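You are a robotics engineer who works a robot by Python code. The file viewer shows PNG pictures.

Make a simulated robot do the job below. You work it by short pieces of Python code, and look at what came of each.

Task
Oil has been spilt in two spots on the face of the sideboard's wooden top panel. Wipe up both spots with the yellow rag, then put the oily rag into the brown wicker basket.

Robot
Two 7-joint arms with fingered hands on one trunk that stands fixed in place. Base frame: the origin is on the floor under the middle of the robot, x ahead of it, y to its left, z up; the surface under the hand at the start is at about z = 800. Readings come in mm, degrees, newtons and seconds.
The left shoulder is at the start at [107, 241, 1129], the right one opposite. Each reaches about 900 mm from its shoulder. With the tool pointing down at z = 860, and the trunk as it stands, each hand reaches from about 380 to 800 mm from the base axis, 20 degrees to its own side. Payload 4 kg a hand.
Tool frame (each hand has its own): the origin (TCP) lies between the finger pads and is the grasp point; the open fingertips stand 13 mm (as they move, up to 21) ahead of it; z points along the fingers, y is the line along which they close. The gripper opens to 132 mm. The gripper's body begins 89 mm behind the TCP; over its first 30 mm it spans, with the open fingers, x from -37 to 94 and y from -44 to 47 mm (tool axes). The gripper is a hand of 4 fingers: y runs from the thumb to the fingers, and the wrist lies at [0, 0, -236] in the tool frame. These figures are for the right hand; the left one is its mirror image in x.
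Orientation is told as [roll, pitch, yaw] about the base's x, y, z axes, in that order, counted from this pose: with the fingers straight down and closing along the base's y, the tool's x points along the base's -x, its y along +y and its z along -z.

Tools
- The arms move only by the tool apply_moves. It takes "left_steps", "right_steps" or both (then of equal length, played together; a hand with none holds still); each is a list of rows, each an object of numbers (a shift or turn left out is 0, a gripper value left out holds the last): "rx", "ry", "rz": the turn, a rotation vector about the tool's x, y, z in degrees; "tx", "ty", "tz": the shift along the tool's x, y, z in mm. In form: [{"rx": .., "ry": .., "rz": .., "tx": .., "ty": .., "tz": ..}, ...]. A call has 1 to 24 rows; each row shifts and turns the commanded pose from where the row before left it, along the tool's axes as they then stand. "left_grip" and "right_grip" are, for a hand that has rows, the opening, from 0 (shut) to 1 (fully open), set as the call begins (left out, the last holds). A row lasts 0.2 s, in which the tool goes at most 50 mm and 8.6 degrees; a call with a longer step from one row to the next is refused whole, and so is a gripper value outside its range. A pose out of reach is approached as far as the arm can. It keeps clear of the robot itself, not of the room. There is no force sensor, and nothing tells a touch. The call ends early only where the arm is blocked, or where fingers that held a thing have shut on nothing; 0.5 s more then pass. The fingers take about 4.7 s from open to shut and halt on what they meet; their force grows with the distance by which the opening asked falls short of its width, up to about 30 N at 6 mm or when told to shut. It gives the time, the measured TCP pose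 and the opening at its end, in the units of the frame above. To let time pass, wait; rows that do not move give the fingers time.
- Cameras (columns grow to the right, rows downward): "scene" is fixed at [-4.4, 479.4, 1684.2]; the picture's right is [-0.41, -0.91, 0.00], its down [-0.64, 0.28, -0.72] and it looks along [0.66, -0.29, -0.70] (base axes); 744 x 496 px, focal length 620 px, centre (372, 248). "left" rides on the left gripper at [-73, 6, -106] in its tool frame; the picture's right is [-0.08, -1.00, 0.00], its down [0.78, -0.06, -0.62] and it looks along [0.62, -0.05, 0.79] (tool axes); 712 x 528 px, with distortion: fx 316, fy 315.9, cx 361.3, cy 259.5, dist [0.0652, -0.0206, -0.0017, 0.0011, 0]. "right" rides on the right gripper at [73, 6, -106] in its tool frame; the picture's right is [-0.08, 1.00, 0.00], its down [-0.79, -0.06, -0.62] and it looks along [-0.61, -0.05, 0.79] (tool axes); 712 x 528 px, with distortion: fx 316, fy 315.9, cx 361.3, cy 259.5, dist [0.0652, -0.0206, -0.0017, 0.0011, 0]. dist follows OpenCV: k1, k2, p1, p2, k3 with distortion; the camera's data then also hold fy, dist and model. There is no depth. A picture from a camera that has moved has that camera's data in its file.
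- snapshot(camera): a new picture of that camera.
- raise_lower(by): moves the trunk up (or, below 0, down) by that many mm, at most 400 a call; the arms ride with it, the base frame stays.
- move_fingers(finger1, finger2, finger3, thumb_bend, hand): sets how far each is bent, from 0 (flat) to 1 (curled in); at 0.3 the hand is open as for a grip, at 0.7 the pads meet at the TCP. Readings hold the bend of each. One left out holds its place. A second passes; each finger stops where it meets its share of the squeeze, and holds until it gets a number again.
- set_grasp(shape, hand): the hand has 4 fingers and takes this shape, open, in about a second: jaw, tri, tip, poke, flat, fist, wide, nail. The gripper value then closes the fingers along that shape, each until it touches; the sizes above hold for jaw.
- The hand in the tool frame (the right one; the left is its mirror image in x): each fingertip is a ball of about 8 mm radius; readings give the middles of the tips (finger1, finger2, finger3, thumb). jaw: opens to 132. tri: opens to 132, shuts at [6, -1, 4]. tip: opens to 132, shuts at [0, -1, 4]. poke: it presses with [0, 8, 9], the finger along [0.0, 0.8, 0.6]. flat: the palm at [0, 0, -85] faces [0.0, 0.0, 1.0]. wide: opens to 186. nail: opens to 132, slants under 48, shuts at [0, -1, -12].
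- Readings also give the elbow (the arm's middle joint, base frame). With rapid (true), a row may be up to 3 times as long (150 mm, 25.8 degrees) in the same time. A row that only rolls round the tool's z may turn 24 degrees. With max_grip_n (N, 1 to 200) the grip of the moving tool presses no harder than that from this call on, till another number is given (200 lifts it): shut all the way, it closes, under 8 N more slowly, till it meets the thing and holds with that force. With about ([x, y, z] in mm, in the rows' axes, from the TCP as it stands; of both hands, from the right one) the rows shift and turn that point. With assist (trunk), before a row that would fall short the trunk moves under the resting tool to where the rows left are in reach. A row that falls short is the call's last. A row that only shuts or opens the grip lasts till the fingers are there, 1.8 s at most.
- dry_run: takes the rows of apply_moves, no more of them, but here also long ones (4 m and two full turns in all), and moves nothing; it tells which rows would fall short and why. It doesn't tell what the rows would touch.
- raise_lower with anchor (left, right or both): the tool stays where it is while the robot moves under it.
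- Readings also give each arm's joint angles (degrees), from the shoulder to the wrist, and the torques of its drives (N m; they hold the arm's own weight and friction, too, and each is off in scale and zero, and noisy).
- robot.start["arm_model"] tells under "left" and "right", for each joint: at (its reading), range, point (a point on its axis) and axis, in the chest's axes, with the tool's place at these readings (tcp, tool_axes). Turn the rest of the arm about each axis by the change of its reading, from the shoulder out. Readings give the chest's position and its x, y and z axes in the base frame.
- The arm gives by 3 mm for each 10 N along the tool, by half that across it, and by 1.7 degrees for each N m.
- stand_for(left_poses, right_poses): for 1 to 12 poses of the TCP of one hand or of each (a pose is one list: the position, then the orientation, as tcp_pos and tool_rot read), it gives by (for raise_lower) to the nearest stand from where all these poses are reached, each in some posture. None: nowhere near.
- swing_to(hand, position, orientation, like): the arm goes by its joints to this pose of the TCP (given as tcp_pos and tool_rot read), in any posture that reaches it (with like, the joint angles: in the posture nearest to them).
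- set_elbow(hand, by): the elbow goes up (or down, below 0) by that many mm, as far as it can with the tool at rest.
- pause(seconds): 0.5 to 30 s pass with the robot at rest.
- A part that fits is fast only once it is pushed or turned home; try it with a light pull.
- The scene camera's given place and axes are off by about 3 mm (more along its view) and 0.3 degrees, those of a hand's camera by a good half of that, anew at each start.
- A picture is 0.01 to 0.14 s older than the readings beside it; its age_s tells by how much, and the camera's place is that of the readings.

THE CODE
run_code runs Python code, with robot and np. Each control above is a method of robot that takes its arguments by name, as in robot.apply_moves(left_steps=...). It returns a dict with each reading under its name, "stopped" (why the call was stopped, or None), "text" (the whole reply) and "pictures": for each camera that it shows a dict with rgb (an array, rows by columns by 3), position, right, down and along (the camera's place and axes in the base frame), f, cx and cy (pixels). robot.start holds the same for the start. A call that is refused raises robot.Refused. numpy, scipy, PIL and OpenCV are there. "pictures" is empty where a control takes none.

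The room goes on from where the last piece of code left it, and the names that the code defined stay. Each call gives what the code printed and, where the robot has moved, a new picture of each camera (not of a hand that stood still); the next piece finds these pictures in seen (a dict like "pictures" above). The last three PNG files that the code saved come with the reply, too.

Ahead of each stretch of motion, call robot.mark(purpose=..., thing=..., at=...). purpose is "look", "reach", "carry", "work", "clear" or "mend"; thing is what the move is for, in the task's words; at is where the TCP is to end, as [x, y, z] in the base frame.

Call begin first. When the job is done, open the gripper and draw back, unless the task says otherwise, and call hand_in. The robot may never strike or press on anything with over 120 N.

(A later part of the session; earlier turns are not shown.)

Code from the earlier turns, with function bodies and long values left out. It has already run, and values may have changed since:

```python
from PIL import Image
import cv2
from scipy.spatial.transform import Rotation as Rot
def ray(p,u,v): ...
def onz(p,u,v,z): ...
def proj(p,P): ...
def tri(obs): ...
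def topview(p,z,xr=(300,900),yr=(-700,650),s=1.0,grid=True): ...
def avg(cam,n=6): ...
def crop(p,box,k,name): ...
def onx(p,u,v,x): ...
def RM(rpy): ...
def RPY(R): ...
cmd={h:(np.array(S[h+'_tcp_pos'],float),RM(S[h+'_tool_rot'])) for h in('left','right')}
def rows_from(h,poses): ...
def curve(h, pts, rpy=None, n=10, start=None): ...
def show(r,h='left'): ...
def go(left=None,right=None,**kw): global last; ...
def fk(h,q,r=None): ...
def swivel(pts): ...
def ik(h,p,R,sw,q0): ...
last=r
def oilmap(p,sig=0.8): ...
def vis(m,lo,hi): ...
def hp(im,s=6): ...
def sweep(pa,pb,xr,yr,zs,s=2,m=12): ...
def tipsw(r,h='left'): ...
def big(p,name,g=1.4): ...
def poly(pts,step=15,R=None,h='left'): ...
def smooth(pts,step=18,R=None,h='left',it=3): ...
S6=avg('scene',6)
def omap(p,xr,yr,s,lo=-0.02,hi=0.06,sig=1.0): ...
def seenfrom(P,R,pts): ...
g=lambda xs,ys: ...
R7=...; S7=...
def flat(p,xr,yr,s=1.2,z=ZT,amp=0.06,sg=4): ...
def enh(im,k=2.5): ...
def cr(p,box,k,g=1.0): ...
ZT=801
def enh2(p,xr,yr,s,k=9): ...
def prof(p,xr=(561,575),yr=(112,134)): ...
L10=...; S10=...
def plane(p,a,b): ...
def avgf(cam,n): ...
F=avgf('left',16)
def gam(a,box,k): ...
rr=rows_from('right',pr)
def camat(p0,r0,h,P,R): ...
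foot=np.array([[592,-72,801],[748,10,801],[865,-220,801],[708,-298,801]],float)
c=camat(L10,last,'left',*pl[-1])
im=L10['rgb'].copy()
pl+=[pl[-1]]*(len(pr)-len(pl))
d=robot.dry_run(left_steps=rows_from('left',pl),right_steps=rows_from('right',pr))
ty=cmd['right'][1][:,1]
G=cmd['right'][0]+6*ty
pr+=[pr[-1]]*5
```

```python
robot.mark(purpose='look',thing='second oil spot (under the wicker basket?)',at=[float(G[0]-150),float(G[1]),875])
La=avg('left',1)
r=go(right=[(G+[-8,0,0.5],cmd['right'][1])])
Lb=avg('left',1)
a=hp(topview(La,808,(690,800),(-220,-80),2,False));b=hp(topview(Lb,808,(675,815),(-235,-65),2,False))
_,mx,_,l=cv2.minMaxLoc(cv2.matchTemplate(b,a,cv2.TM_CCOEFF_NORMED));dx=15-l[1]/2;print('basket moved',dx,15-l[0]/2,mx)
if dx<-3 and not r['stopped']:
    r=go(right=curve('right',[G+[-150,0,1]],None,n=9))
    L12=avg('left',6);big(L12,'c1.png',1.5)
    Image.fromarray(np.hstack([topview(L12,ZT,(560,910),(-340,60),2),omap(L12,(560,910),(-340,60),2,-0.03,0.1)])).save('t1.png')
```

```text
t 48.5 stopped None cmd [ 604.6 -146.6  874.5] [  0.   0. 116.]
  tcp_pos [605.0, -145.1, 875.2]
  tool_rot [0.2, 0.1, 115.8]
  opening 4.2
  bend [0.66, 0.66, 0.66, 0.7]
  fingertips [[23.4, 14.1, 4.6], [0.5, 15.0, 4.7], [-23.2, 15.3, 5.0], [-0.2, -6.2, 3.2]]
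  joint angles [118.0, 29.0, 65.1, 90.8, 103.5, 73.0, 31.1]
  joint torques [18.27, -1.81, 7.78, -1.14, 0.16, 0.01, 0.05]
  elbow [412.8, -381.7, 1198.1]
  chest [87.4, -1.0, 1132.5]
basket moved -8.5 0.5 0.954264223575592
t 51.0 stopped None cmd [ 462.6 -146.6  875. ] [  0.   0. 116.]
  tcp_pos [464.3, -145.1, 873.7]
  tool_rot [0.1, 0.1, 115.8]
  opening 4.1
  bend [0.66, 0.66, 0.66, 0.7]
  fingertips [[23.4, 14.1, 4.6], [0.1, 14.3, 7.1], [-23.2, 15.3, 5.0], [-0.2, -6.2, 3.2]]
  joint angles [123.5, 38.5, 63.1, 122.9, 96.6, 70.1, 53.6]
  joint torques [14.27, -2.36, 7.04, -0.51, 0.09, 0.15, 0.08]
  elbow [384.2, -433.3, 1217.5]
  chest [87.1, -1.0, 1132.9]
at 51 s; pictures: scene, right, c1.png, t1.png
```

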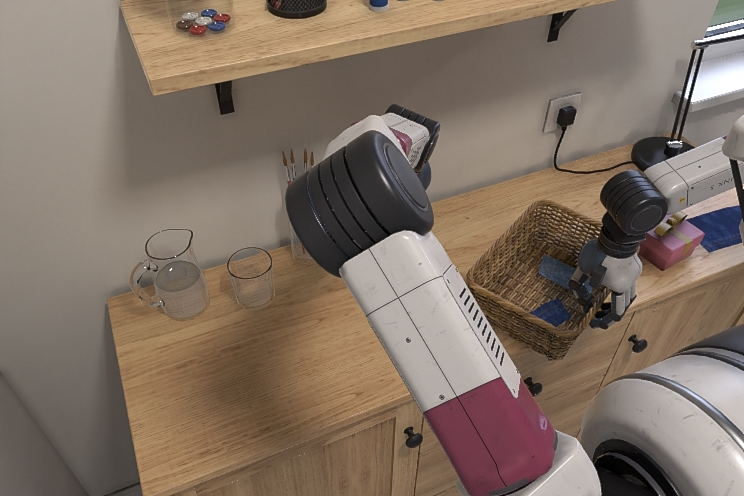

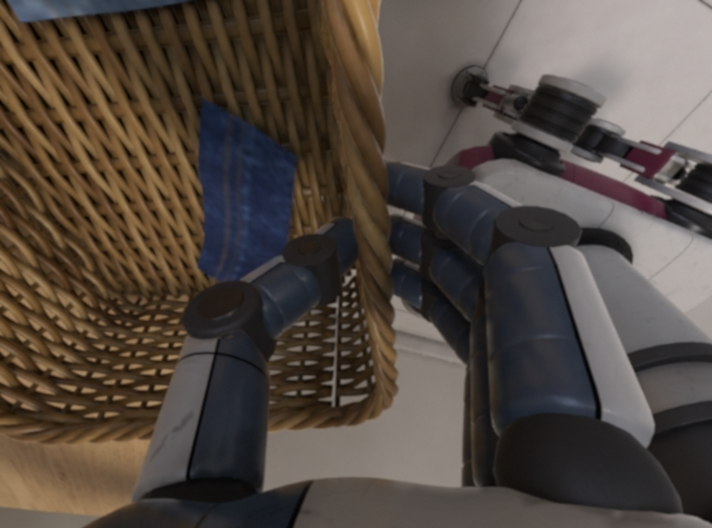

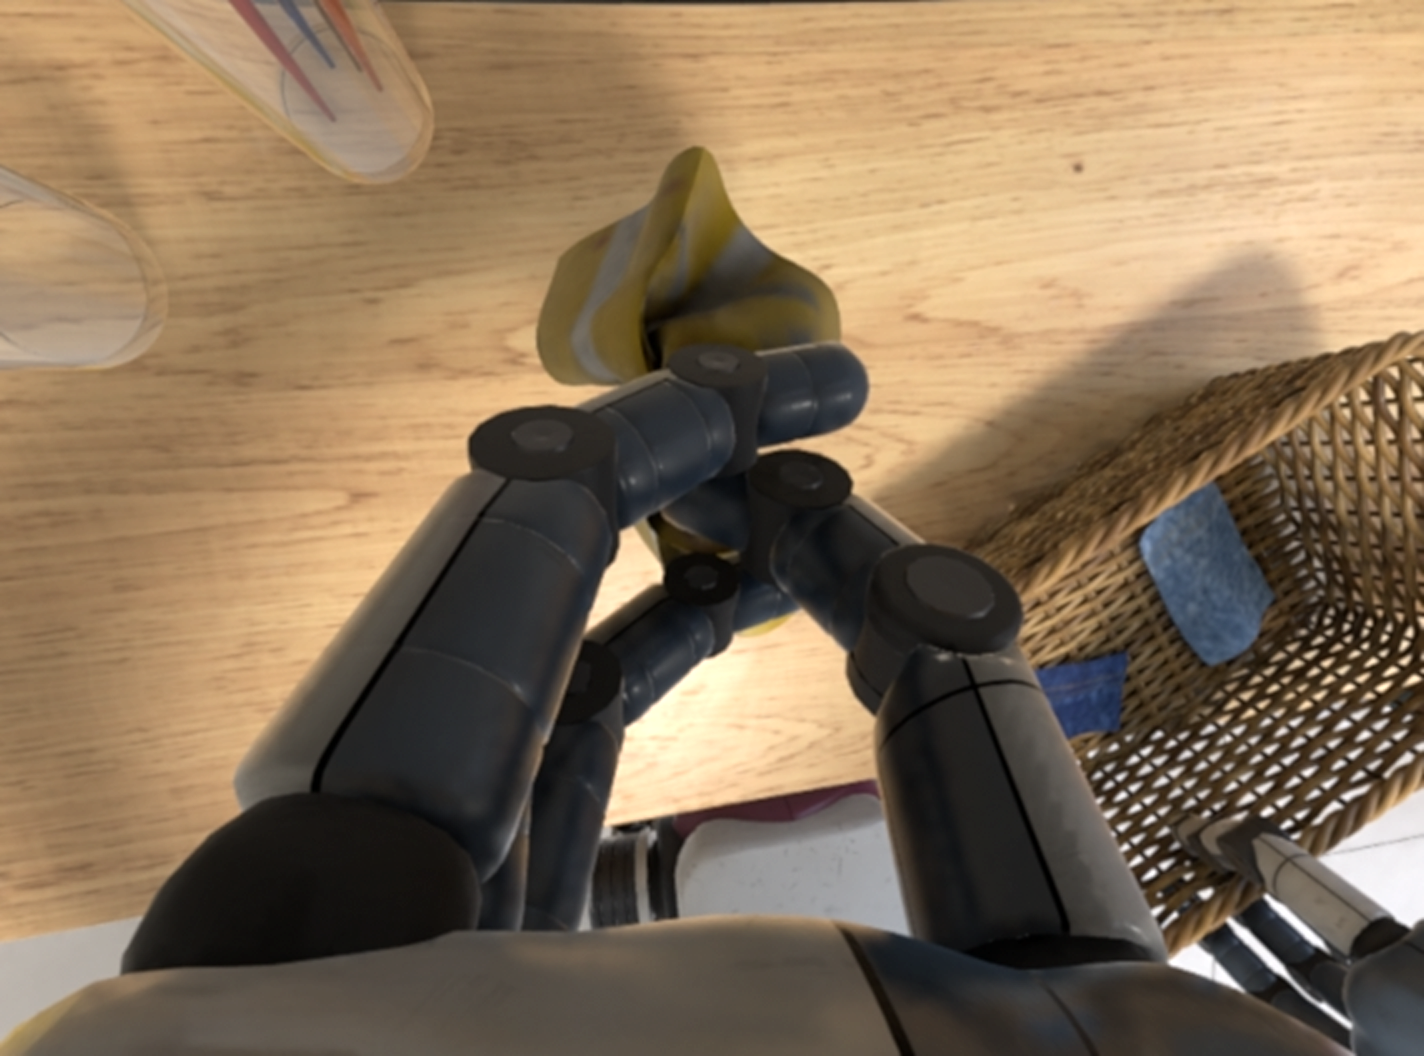

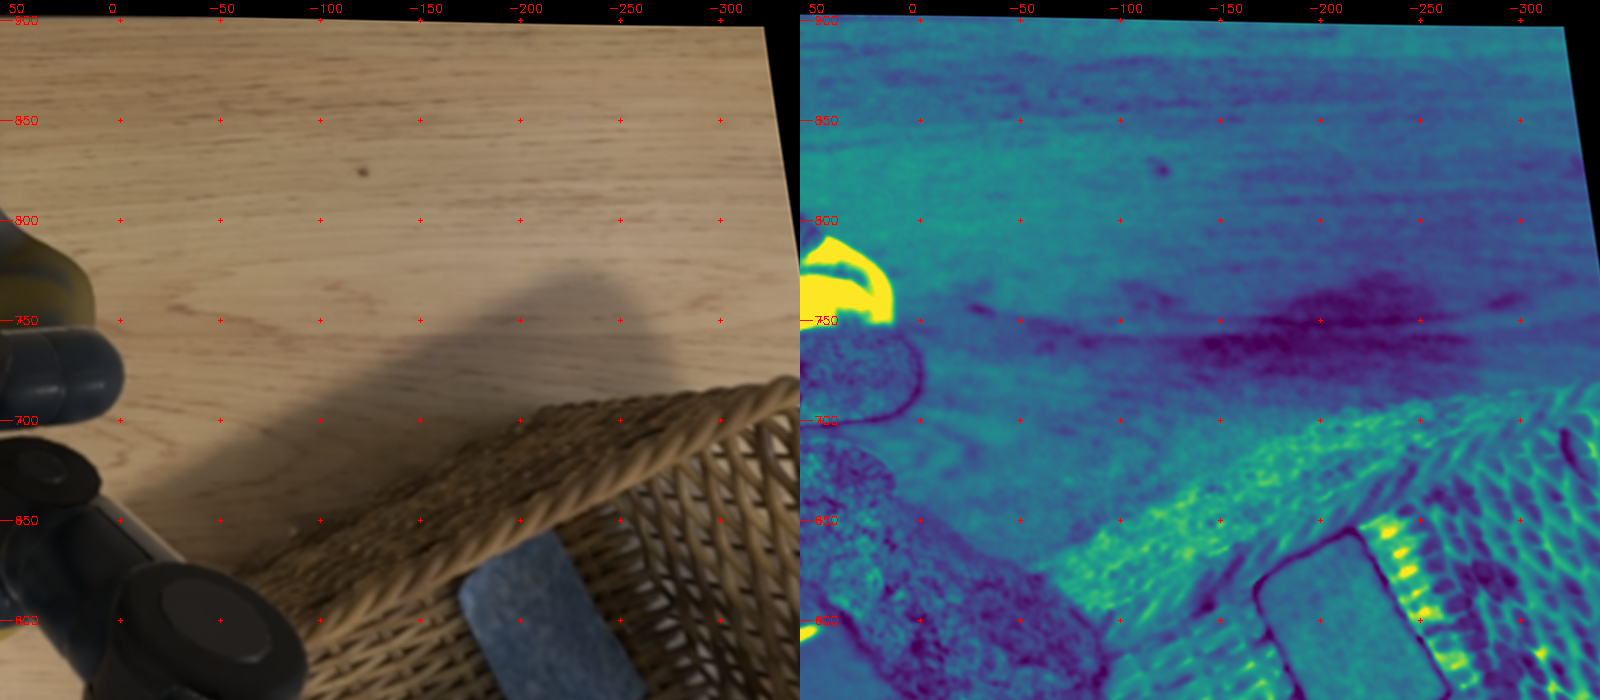

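```python
robot.mark(purpose='carry',thing='brown wicker basket (back to its place)',at=[float(G[0]),float(G[1]),874])
r=go(right=curve('right',[G+[0,0,0.5]],None,n=9))
B=np.array([580,-429,823.]);brpy=RPY(Rot.from_rotvec(np.radians(-10)*np.array([np.cos(np.radians(7)),np.sin(np.radians(7)),0])).as_matrix()@RM([0,0,97]))
print(brpy,'wrist',B-236*RM(brpy)[:,2])
Bup=B-82*RM(brpy)[:,2]
R1=cmd['right'][1];p1=cmd['right'][0]
pr=[(p1,R1)]*4+[(p1+[0,0,z],R1) for z in(8,24,42)]
pr+=curve('right',[p1+[0,0,85],Bup+[0,20,50],Bup],brpy,n=12,start=pr[-1])
pl=[cmd['left']]*10+curve('left',[[712,-108,1010]],[-18,-28,-5],n=9)
d=robot.dry_run(left_steps=rows_from('left',pl+[pl[-1]]),right_steps=rows_from('right',pr+[(B,RM(brpy))]));print(d['text'])
q=np.array(last['right_joint angles']);print(swivel(fk('right',q)[2]))
for sw in(-50,-70,-85):
    qq,e,pts=ik('right',Bup,RM(brpy),sw,q);a,b=pts[3],pts[5];c=np.array([580,-608,1150.]);t=np.clip((c-a)@(b-a)/((b-a)@(b-a)),0,1)
    print(sw,qq,a,b,'forearm axis to shade centre',np.linalg.norm(a+t*(b-a)-c))
```

```text
t 53.3 stopped None cmd [ 612.6 -146.6  874.5] [  0.   0. 116.]
  tcp_pos [611.6, -146.3, 875.1]
  tool_rot [0.2, 0.0, 115.8]
  opening 4.1
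  bend [0.67, 0.66, 0.65, 0.7]
  fingertips [[23.4, 14.1, 4.6], [0.1, 14.3, 7.1], [-23.2, 16.0, 5.0], [-0.2, -6.2, 3.2]]
  joint angles [117.7, 28.2, 65.1, 88.5, 104.2, 73.3, 29.4]
  joint torques [18.02, -0.75, 7.0, -0.75, -0.05, -0.11, 0.17]
  elbow [414.0, -378.6, 1196.0]
  chest [87.1, -1.1, 1132.9]
[-0. 10. 97.] wrist [ 575.  -388.3 1055.4]
every row is in reach
left fingertips at the last pose, as now bent (base frame): [[728.0, -123.0, 1027.0], [721.0, -94.0, 995.0], [687.0, -120.0, 1005.0], [713.0, -101.0, 1009.0]]
right fingertips at the last pose, as now bent (base frame): [[569.0, -453.0, 822.0], [566.0, -431.0, 817.0], [562.0, -408.0, 814.0], [586.0, -428.0, 820.0]]
-68.1804422430778
-50 [145.6  45.8  26.9  96.6 108.4  64.7  24.6] [ 308.  -478.7 1277.7] [ 573.3 -374.  1136.5] forearm axis to shade centre 221.33098304218692
-70 [131.   56.9  52.3  96.6  94.6  79.8  27.9] [ 298.5 -516.7 1209.9] [ 573.3 -374.  1136.5] forearm axis to shade centre 211.00664116879094
-85 [111.8  61.4  79.3  96.6  85.1  91.4  27.8] [ 295.9 -529.2 1152.4] [ 573.3 -374.  1136.5] forearm axis to shade centre 207.61930295369177
at 53 s; pictures: scene, right
```

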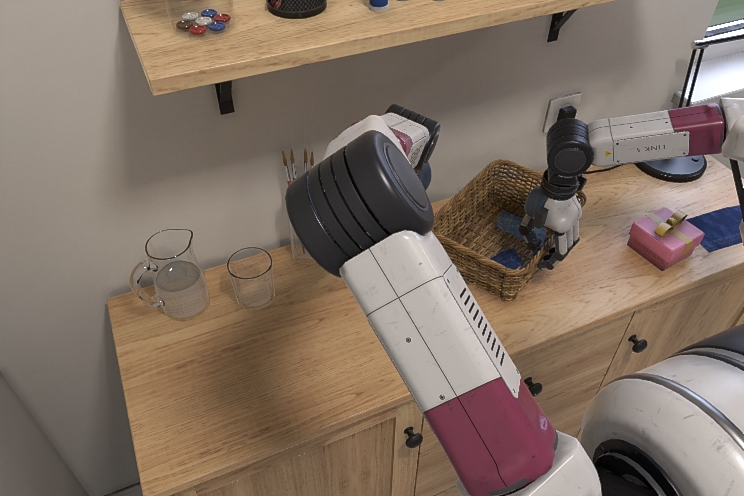

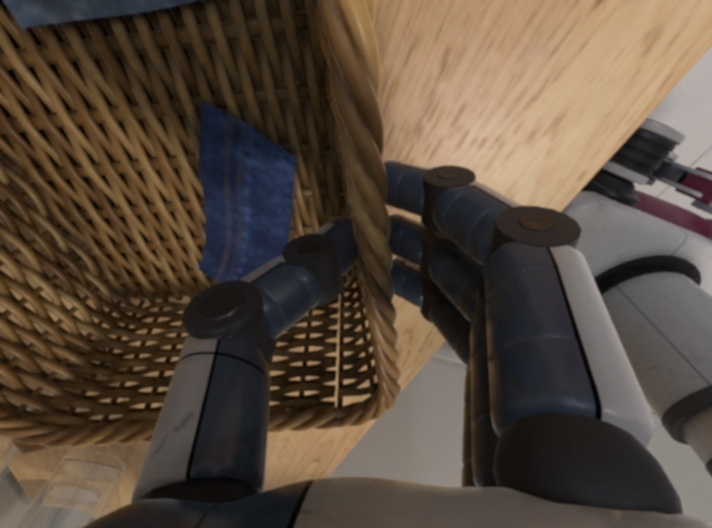

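```python
robot.mark(purpose='clear',thing='brown wicker basket',at=[float(x) for x in p1])
r=go(right=[(p1,R1)],right_grip=0.25)
if r['right_opening']>22:
    pr=[(p1+[0,0,z],R1) for z in(10,28,48)]
    pr+=poly([p1+[0,0,48]],1,R1,'right')[:0]+curve('right',[p1+[0,-10,85],Bup+[0,20,50],Bup],brpy,n=12,start=pr[-1])
    pl=[cmd['left']]*7+curve('left',[[712,-108,1010]],[-18,-28,-5],n=8)
    d=robot.dry_run(left_steps=rows_from('left',pl),right_steps=rows_from('right',pr));print(d['text'])
    if 'fall short' not in d['text']:
        robot.mark(purpose='look',thing='second oil spot (under the gift box?)',at=[float(x) for x in B])
        r=go(left=pl,right=pr,right_grip=0.95)
        R13=avg('right',2);L13=avg('left',2)
        Image.fromarray(topview(R13,860,(480,680),(-530,-330),4)).save('t1.png')
```

```text
t 55.0 stopped None cmd [ 612.6 -146.6  874.5] [  0.   0. 116.]
  tcp_pos [611.6, -146.3, 874.8]
  tool_rot [0.1, 0.1, 115.9]
  opening 31.1
  bend [0.6, 0.6, 0.59, 0.61]
  fingertips [[22.8, 23.8, 5.4], [0.1, 25.9, 5.3], [-22.9, 24.1, 5.9], [0.2, -24.5, 4.1]]
  joint angles [117.7, 28.2, 65.0, 88.6, 104.1, 73.2, 29.5]
  joint torques [17.48, -1.31, 6.8, -0.75, 0.11, 0.0, 0.13]
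  elbow [414.0, -378.6, 1196.0]
  chest [87.0, -1.0, 1132.9]
every row is in reach
left fingertips at the last pose, as now bent (base frame): [[728.0, -123.0, 1027.0], [721.0, -94.0, 995.0], [687.0, -119.0, 1006.0], [713.0, -101.0, 1010.0]]
right fingertips at the last pose, as now bent (base frame): [[558.0, -440.0, 903.0], [554.0, -418.0, 899.0], [551.0, -395.0, 894.0], [605.0, -411.0, 900.0]]
t 59.3 stopped None cmd [ 712. -108. 1010.] [-18. -28.  -5.]
  tcp_pos [711.8, -107.3, 1010.7]
  tool_rot [-18.2, -28.3, -4.9]
  opening 0.0
  bend [0.8, 0.61, 0.8, 0.92]
  fingertips [[-22.5, -14.7, -2.8], [-0.3, 18.8, 11.7], [23.4, -14.7, -2.6], [0.1, 7.5, -2.1]]
  joint angles [136.3, -3.7, 48.1, 69.6, -49.5, -36.9, 137.0]
  joint torques [20.93, 4.39, 4.57, -5.76, -0.12, 0.58, -0.04]
  elbow [404.4, 198.9, 1301.6]
  chest [88.3, -0.8, 1133.7]
t 59.3 stopped None cmd [ 578.3 -414.9  903.8] [-0. 10. 97.]
  tcp_pos [578.4, -414.4, 904.1]
  tool_rot [0.3, 9.9, 97.0]
  opening 124.8
  bend [0.32, 0.32, 0.32, 0.32]
  fingertips [[22.9, 70.6, 5.1], [-0.2, 71.1, 5.9], [-23.5, 71.6, 5.3], [0.0, -71.2, 4.0]]
  joint angles [128.8, 57.9, 55.7, 96.5, 93.6, 81.7, 27.7]
  joint torques [14.12, -5.08, 7.21, -0.39, 0.0, 0.1, 0.12]
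  elbow [299.9, -516.4, 1204.0]
  chest [88.3, -0.8, 1133.7]
at 60 s; pictures: scene, right, left, t1.png
```

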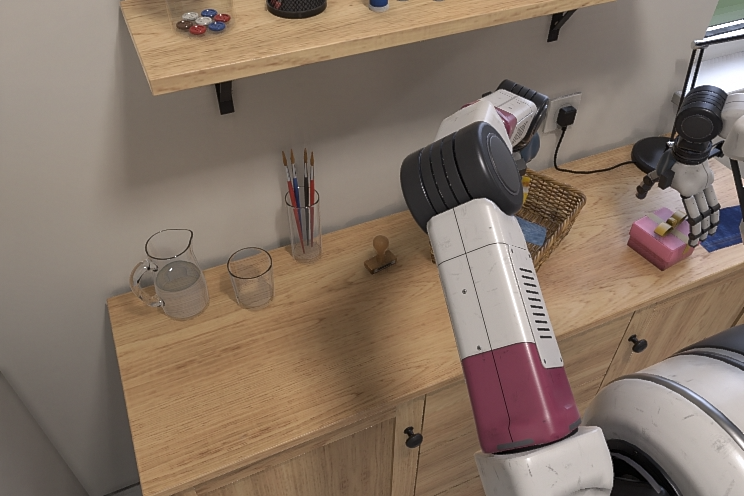

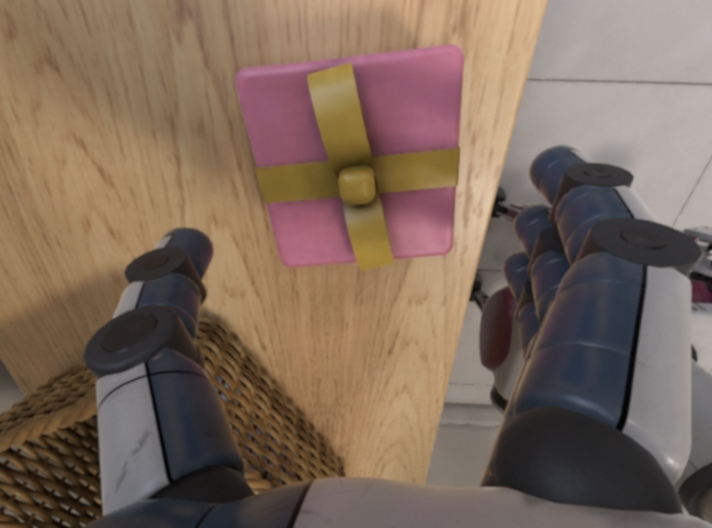

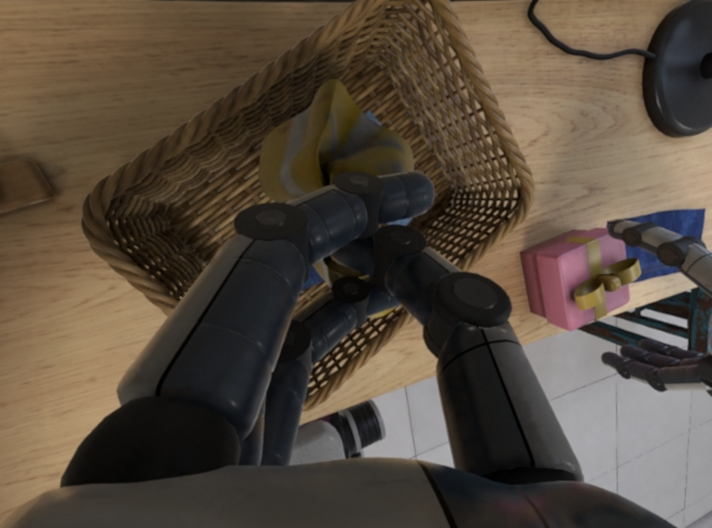

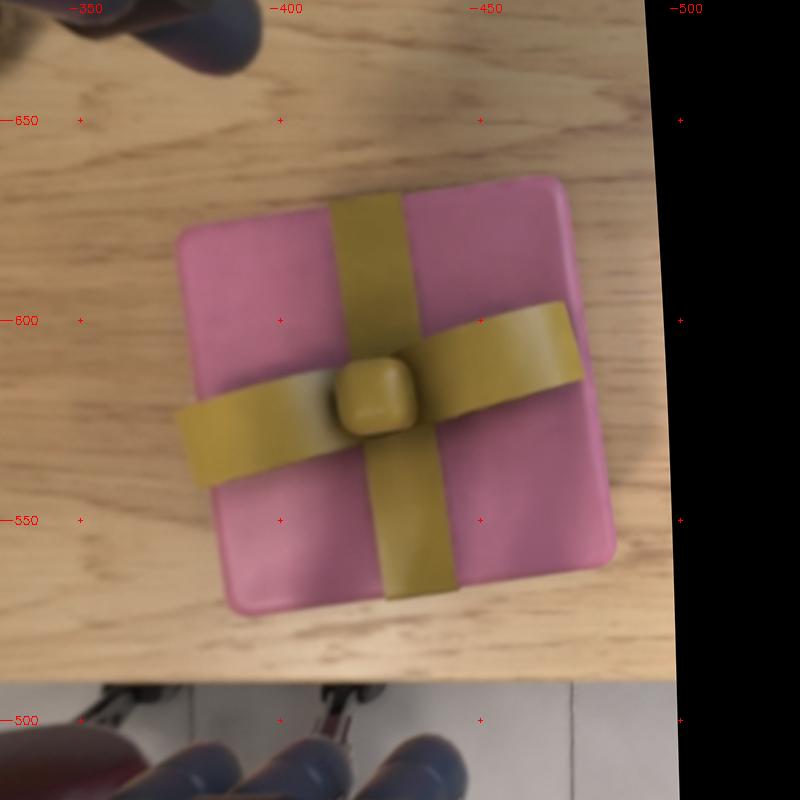

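```python
B=np.array([581,-429,823.]);brpy=[0,10,98]
r=go(right=curve('right',[B],brpy,n=6))
if abs(r['right_tcp_pos'][2]-823)<2.5:
    r=go(right=[cmd['right']],right_grip=0,max_grip_n=10)
    big(avg('left',2),'c1.png')
```

```text
t 61.6 stopped None cmd [ 581. -429.  823.] [ 0. 10. 98.]
  tcp_pos [581.7, -428.7, 824.1]
  tool_rot [0.0, 9.9, 97.9]
  opening 124.8
  bend [0.32, 0.32, 0.32, 0.32]
  fingertips [[22.9, 70.6, 5.1], [-0.2, 71.1, 5.9], [-23.5, 71.6, 5.3], [0.0, -71.2, 4.0]]
  joint angles [120.8, 57.1, 52.4, 93.8, 89.2, 71.6, 27.2]
  joint torques [13.79, -3.6, 6.72, -0.39, -0.06, 0.03, 0.09]
  elbow [309.2, -518.2, 1173.0]
  chest [88.2, -0.8, 1133.7]
t 64.0 stopped None cmd [ 581. -429.  823.] [ 0. 10. 98.]
  tcp_pos [581.6, -428.8, 823.9]
  tool_rot [0.1, 9.9, 97.9]
  opening 88.2
  bend [0.43, 0.44, 0.45, 0.42]
  fingertips [[22.9, 52.8, 5.0], [0.6, 51.8, 4.7], [-22.3, 49.6, 5.5], [0.1, -55.7, 2.4]]
  joint angles [120.8, 57.1, 52.4, 93.7, 89.3, 71.7, 27.1]
  joint torques [14.08, -3.98, 7.19, -0.36, -0.15, -0.05, 0.16]
  elbow [309.2, -518.2, 1173.0]
  chest [88.3, -0.8, 1133.7]
at 64 s; pictures: scene, right, c1.png
```

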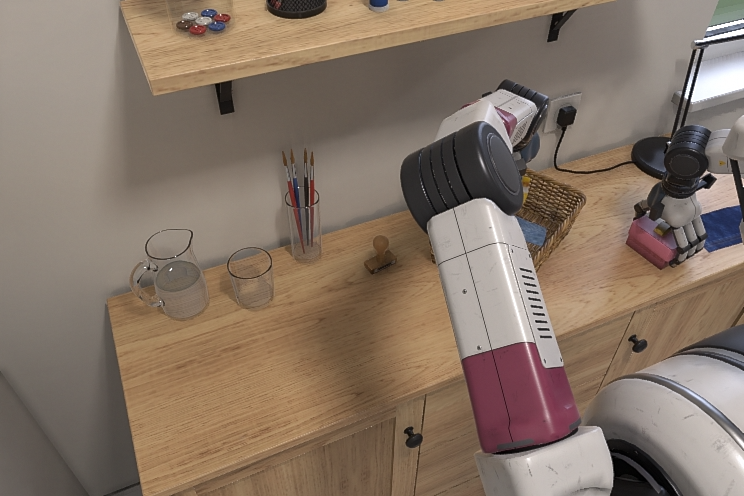

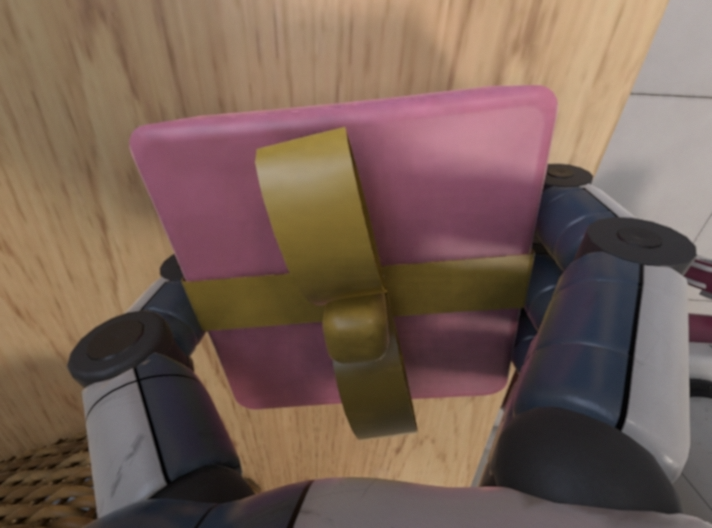

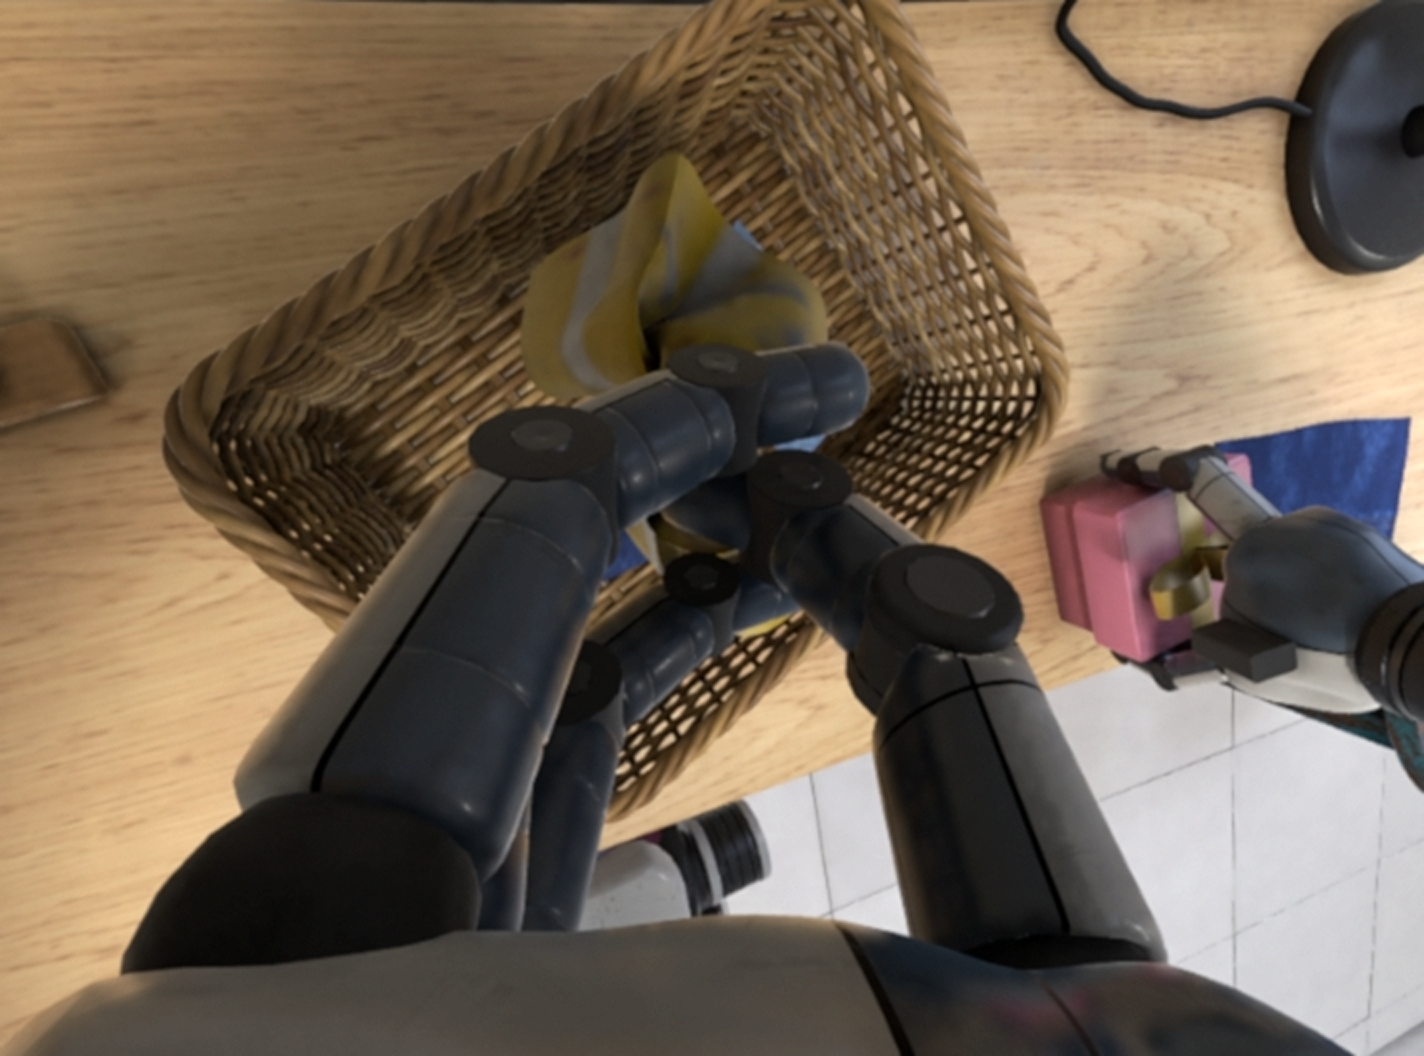

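```python
robot.mark(purpose='look',thing='second oil spot (under the gift box?)',at=[581,-429,888])
r=go(right=[(B+[0,0,7],cmd['right'][1])])
if r['right_tcp_pos'][2]>828 and not r['stopped']:
    r=go(right=curve('right',[B+[0,0,65]],None,n=5))
    L14=avg('left',5);S14=avg('scene',5)
    Image.fromarray(np.hstack([topview(L14,ZT,(480,680),(-530,-330),4),topview(S14,804,(480,680),(-530,-330),4)])).save('t1.png')
```

```text
t 64.7 stopped None cmd [ 581. -429.  830.] [ 0. 10. 98.]
  tcp_pos [580.3, -428.1, 831.6]
  tool_rot [0.0, 9.9, 97.9]
  opening 86.6
  bend [0.43, 0.45, 0.45, 0.43]
  fingertips [[22.9, 52.8, 5.0], [0.3, 49.1, 4.6], [-22.3, 49.6, 5.5], [0.1, -55.7, 2.4]]
  joint angles [121.6, 57.4, 52.5, 94.3, 89.4, 72.5, 27.1]
  joint torques [14.53, -3.95, 7.18, -0.45, -0.08, 0.12, 0.18]
  elbow [306.2, -516.0, 1175.8]
  chest [88.2, -0.8, 1133.7]
t 66.2 stopped None cmd [ 581. -429.  888.] [ 0. 10. 98.]
  tcp_pos [582.4, -428.4, 887.9]
  tool_rot [0.0, 9.9, 97.9]
  opening 86.6
  bend [0.43, 0.45, 0.45, 0.43]
  fingertips [[22.9, 52.8, 5.0], [0.3, 49.1, 4.6], [-22.3, 49.6, 5.5], [0.1, -55.7, 2.4]]
  joint angles [126.0, 58.7, 56.3, 94.8, 91.6, 79.9, 25.2]
  joint torques [14.23, -5.6, 7.6, -0.81, 0.01, 0.14, 0.11]
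  elbow [293.5, -520.6, 1192.2]
  chest [86.4, -0.9, 1134.5]
at 66 s; pictures: scene, right, t1.png
```

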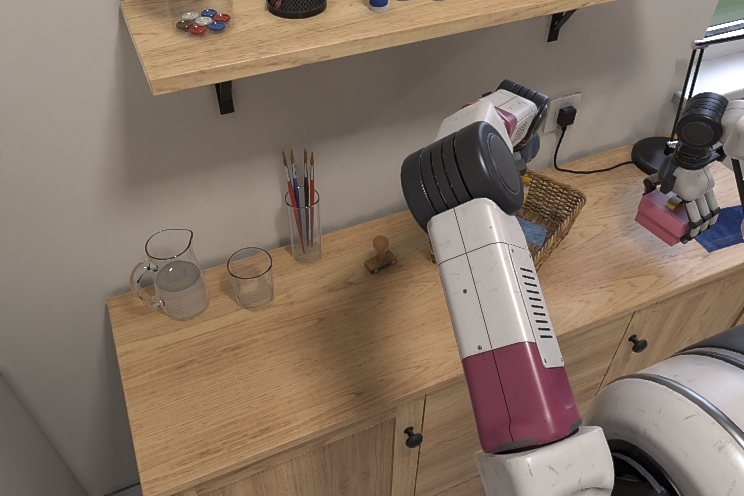

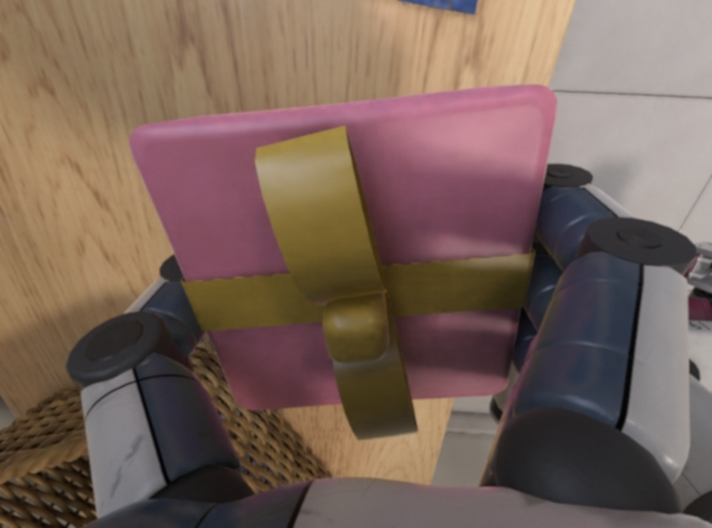

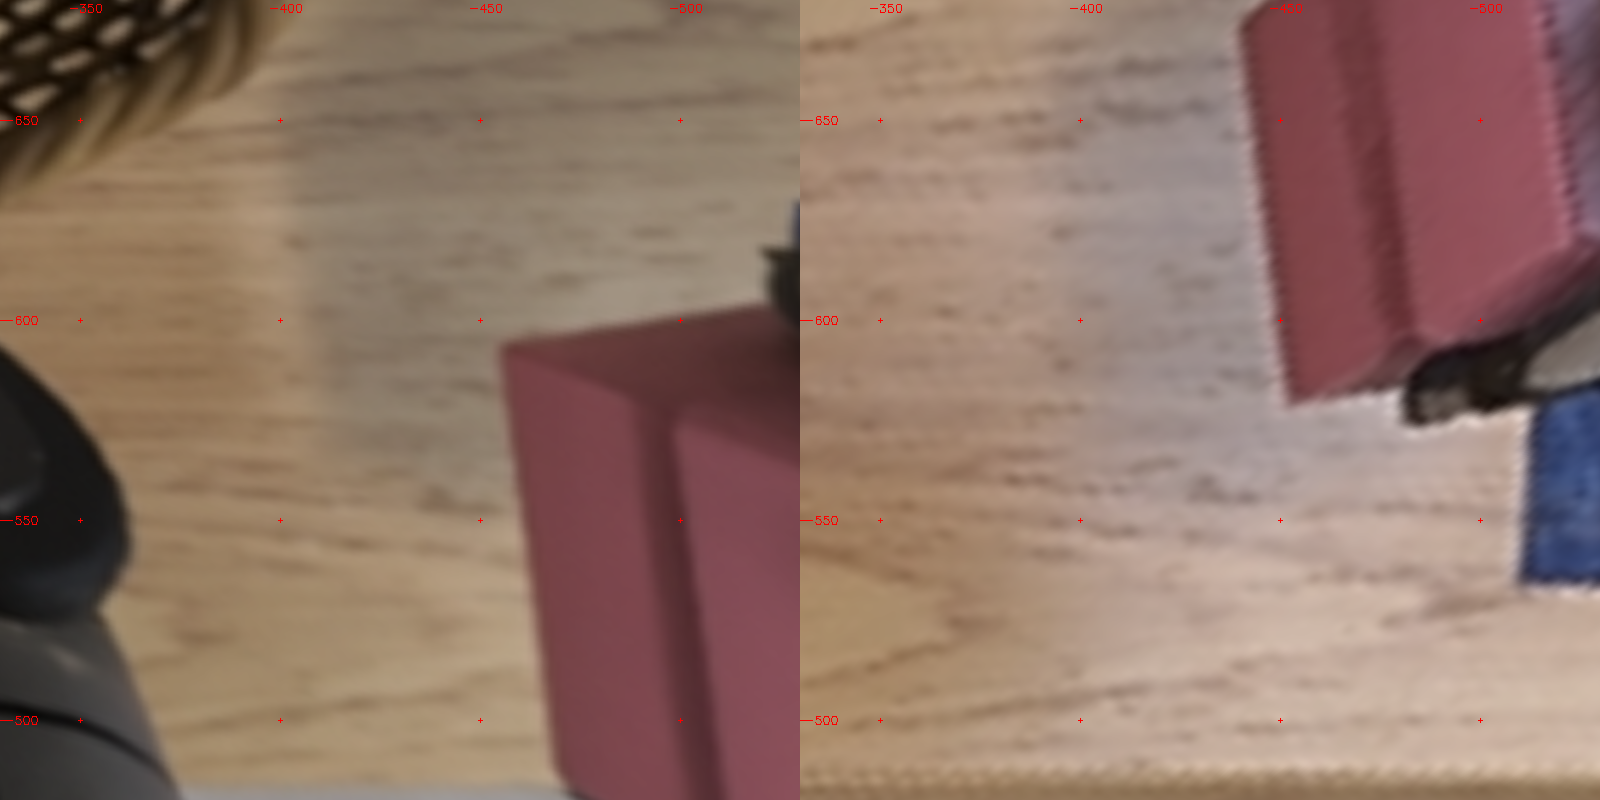

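```python
robot.mark(purpose='carry',thing='gift box (back to its place)',at=[581,-429,823])
r=go(right=curve('right',[B+[0,0,0.3]],None,n=6))
robot.mark(purpose='clear',thing='gift box',at=[581,-429,823])
r=go(right=[cmd['right']],right_grip=0.9)
Sx=dict(avg('scene',1));Fs=avgf('scene',12);Sx['rgb']=Fs
t=np.log(topview(Sx,804,(485,725),(20,620),2,False)+1);g=cv2.GaussianBlur(t[...,2],(0,0),3)
h=g-cv2.GaussianBlur(g,(0,0),14)
best=max((np.corrcoef(h[k-200:k,20:500].ravel(),h[k:k+200,20:500][::-1].ravel())[0,1],k) for k in range(220,262));print(best);k=best[1]
n=min(k,480-k);dmap=cv2.GaussianBlur(g[k-n:k+n]-g[k-n:k+n][::-1],(0,0),4);dmap-=cv2.GaussianBlur(dmap,(0,0),50)
Image.fromarray(np.vstack([np.clip(np.exp(t[k-n:k+n]),0,255).astype('u1'),np.repeat(np.clip(128+dmap/0.07*127,0,255).astype('u1')[...,None],3,2)])).save('t1.png')
```

```text
t 67.9 stopped None cmd [ 581.  -429.   823.3] [ 0. 10. 98.]
  tcp_pos [580.6, -427.8, 824.4]
  tool_rot [0.0, 9.9, 97.9]
  opening 86.7
  bend [0.43, 0.45, 0.45, 0.43]
  fingertips [[22.9, 52.8, 5.0], [0.3, 49.1, 4.6], [-23.1, 48.7, 5.1], [0.1, -55.7, 2.4]]
  joint angles [119.6, 57.4, 53.8, 93.8, 88.6, 72.2, 27.2]
  joint torques [13.86, -3.46, 6.68, 0.0, 0.11, 0.14, 0.11]
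  elbow [308.4, -518.5, 1172.3]
  chest [86.3, -0.9, 1134.6]
t 69.4 stopped None cmd [ 581.  -429.   823.3] [ 0. 10. 98.]
  tcp_pos [580.9, -427.6, 823.9]
  tool_rot [0.0, 9.9, 97.9]
  opening 117.5
  bend [0.34, 0.34, 0.34, 0.34]
  fingertips [[22.8, 68.0, 5.2], [0.8, 67.6, 4.7], [-23.2, 68.3, 4.4], [0.3, -68.8, 3.4]]
  joint angles [119.5, 57.4, 53.8, 93.7, 88.5, 72.1, 27.2]
  joint torques [14.02, -3.53, 6.87, -0.24, -0.01, 0.11, 0.13]
  elbow [308.3, -518.8, 1172.8]
  chest [86.4, -0.9, 1134.5]
code40:7: RuntimeWarning: invalid value encountered in log
  t=np.log(topview(Sx,804,(485,725),(20,620),2,False)+1);g=cv2.GaussianBlur(t[...,2],(0,0),3)
(np.float64(nan), 220)
at 70 s; pictures: scene, right, t1.png
```

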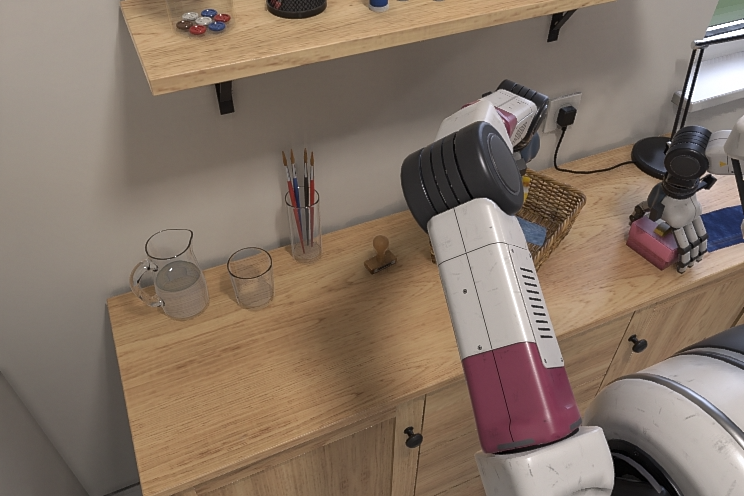

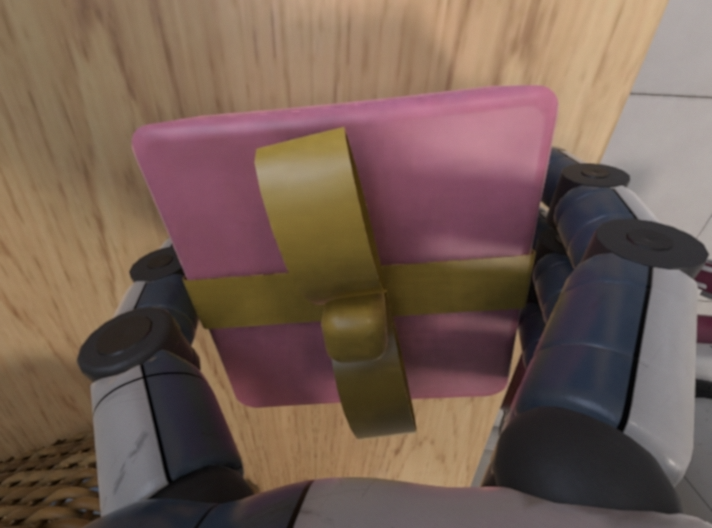

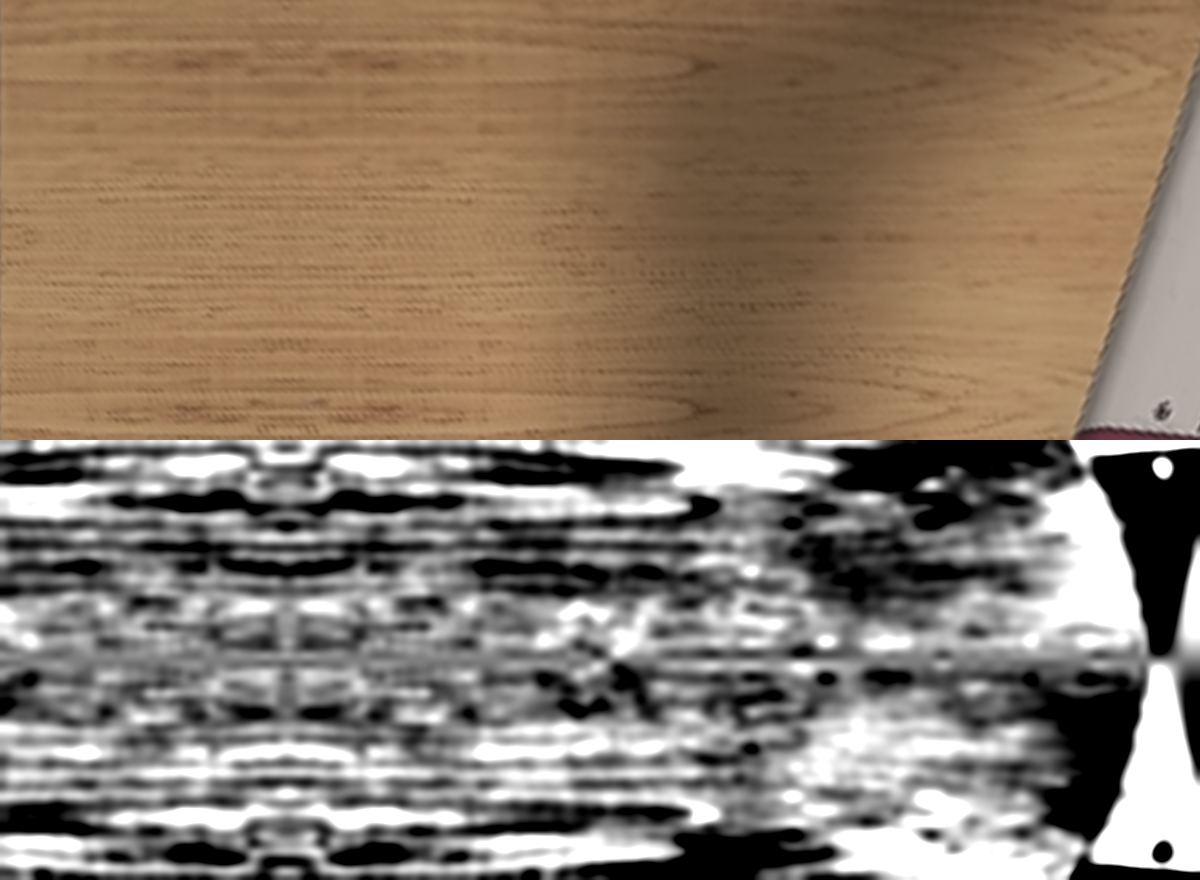

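```python
t=np.log(np.clip(topview(Sx,804,(485,725),(90,612),2,False),0,255)+1);g=cv2.GaussianBlur(t[...,2],(0,0),2)
h=g-cv2.GaussianBlur(g,(0,0),14)
best=max((np.corrcoef(h[k-190:k,20:500].ravel(),h[k:k+190,20:500][::-1].ravel())[0,1],k) for k in range(225,255));print(best);k=best[1]
n=220;dmap=cv2.GaussianBlur(g[k-n:k+n]-g[k-n:k+n][::-1],(0,0),5);dmap-=cv2.GaussianBlur(dmap,(0,0),45)
Image.fromarray(np.vstack([np.clip(np.exp(t[k-n:k+n]),0,255).astype('u1'),np.repeat(np.clip(128+dmap/0.1*127,0,255).astype('u1')[...,None],3,2)])).save('t1.png')
Image.fromarray(np.hstack([np.clip(topview(p,ZT,(480,680),(-780,-480),2.6)*1.5,0,255).astype('u1') for p in(R7,L10)])).save('t2.png')
```

```text
(np.float64(0.8681624175447811), 238)
at 70 s; pictures: t1.png, t2.png
```

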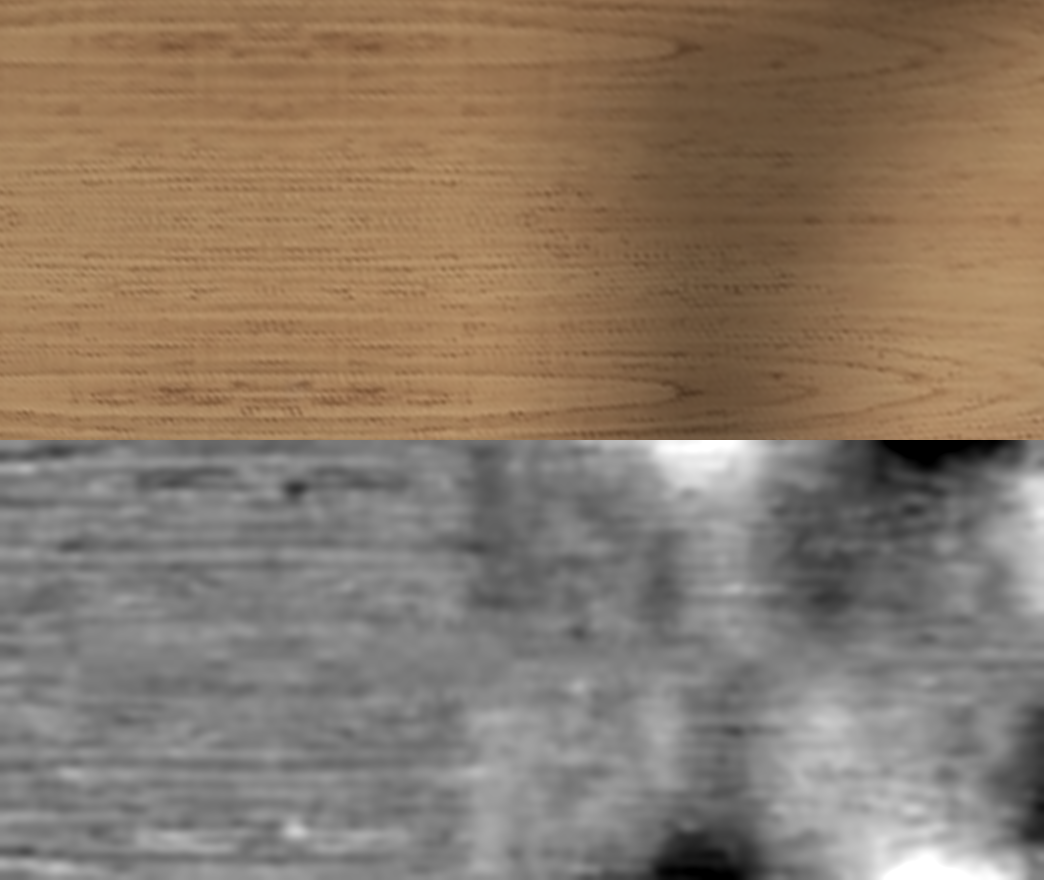

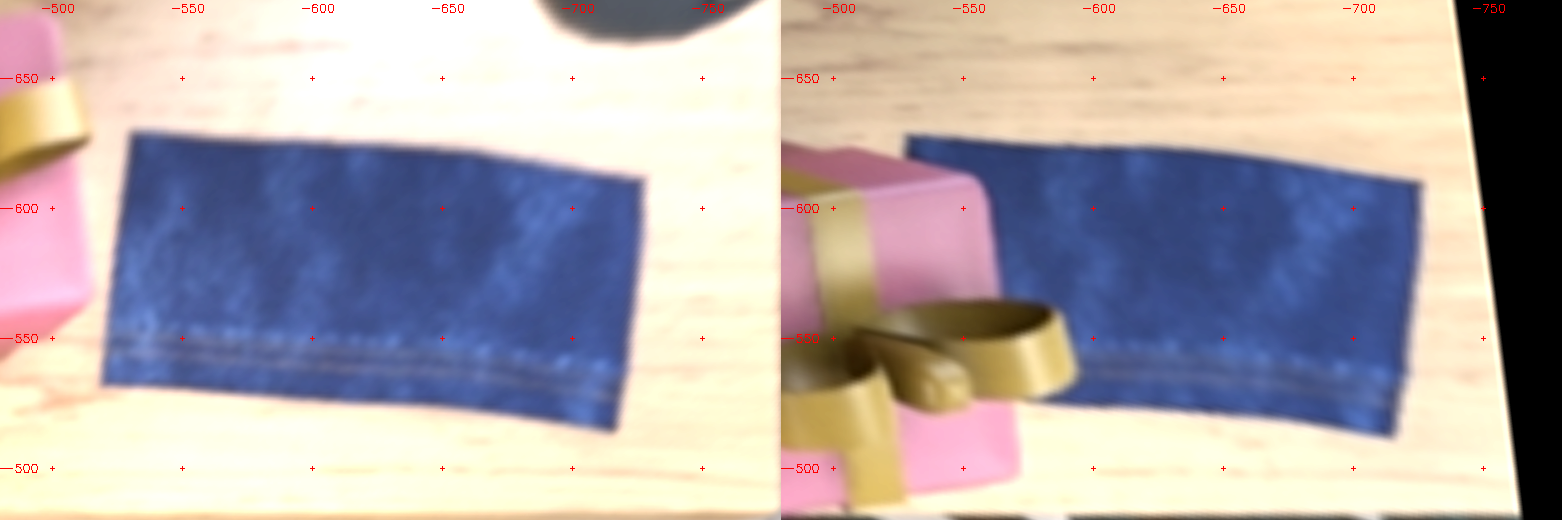

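```python
Lx=dict(avg('left',1));Lx['rgb']=avgf('left',20)
L10f=dict(L10);L10f['rgb']=F
for n,p in(('L10 t38',L10f),('now t70',Lx)):
    q=prof(p,(561,575),(108,138))*100;print(n);print((q-q[5:12].mean(0)).mean(1))
def lg(p,z,s=4):return np.log(np.clip(topview(p,z,(500,640),(85,235),s,False).astype('f4'),0,255)+1).mean(2)
def dif(a,b,sg=6,amp=0.04):
    d=cv2.GaussianBlur(a-b,(0,0),sg);d-=cv2.GaussianBlur(d,(0,0),90);return np.clip(128+d/amp*127,0,255).astype('u1')
Image.fromarray(np.hstack([dif(lg(S6,804),lg(S7,804),10),dif(lg(S10,804),lg(Sx,804),10)])).save('t1.png')
Image.fromarray(np.hstack([enh(topview(p,ZT,(500,640),(85,200),6,False),5) for p in(L10f,Lx)])).save('t2.png')
```

```text
L10 t38
[-0.4 -0.1  0.2  0.3  0.2 -0.  -0.2 -0.1 -0.1  0.1  0.2  0.3  0.5  0.8  1.2  1.9  2.7  3.1  3.5  3.9  4.2  4.5  4.7  5.1  5.5  5.7  6.3  6.7  7.1  6.9]
now t70
[-0.1  0.1  0.5  0.7  0.4  0.2 -0.  -0.3 -0.3 -0.1  0.1  0.5  0.9  1.2  1.6  1.9  2.2  2.5  3.   3.3  3.8  3.9  4.2  4.2  4.3  4.6  5.   5.4  5.6  5.6]
at 70 s; pictures: t1.png, t2.png
```

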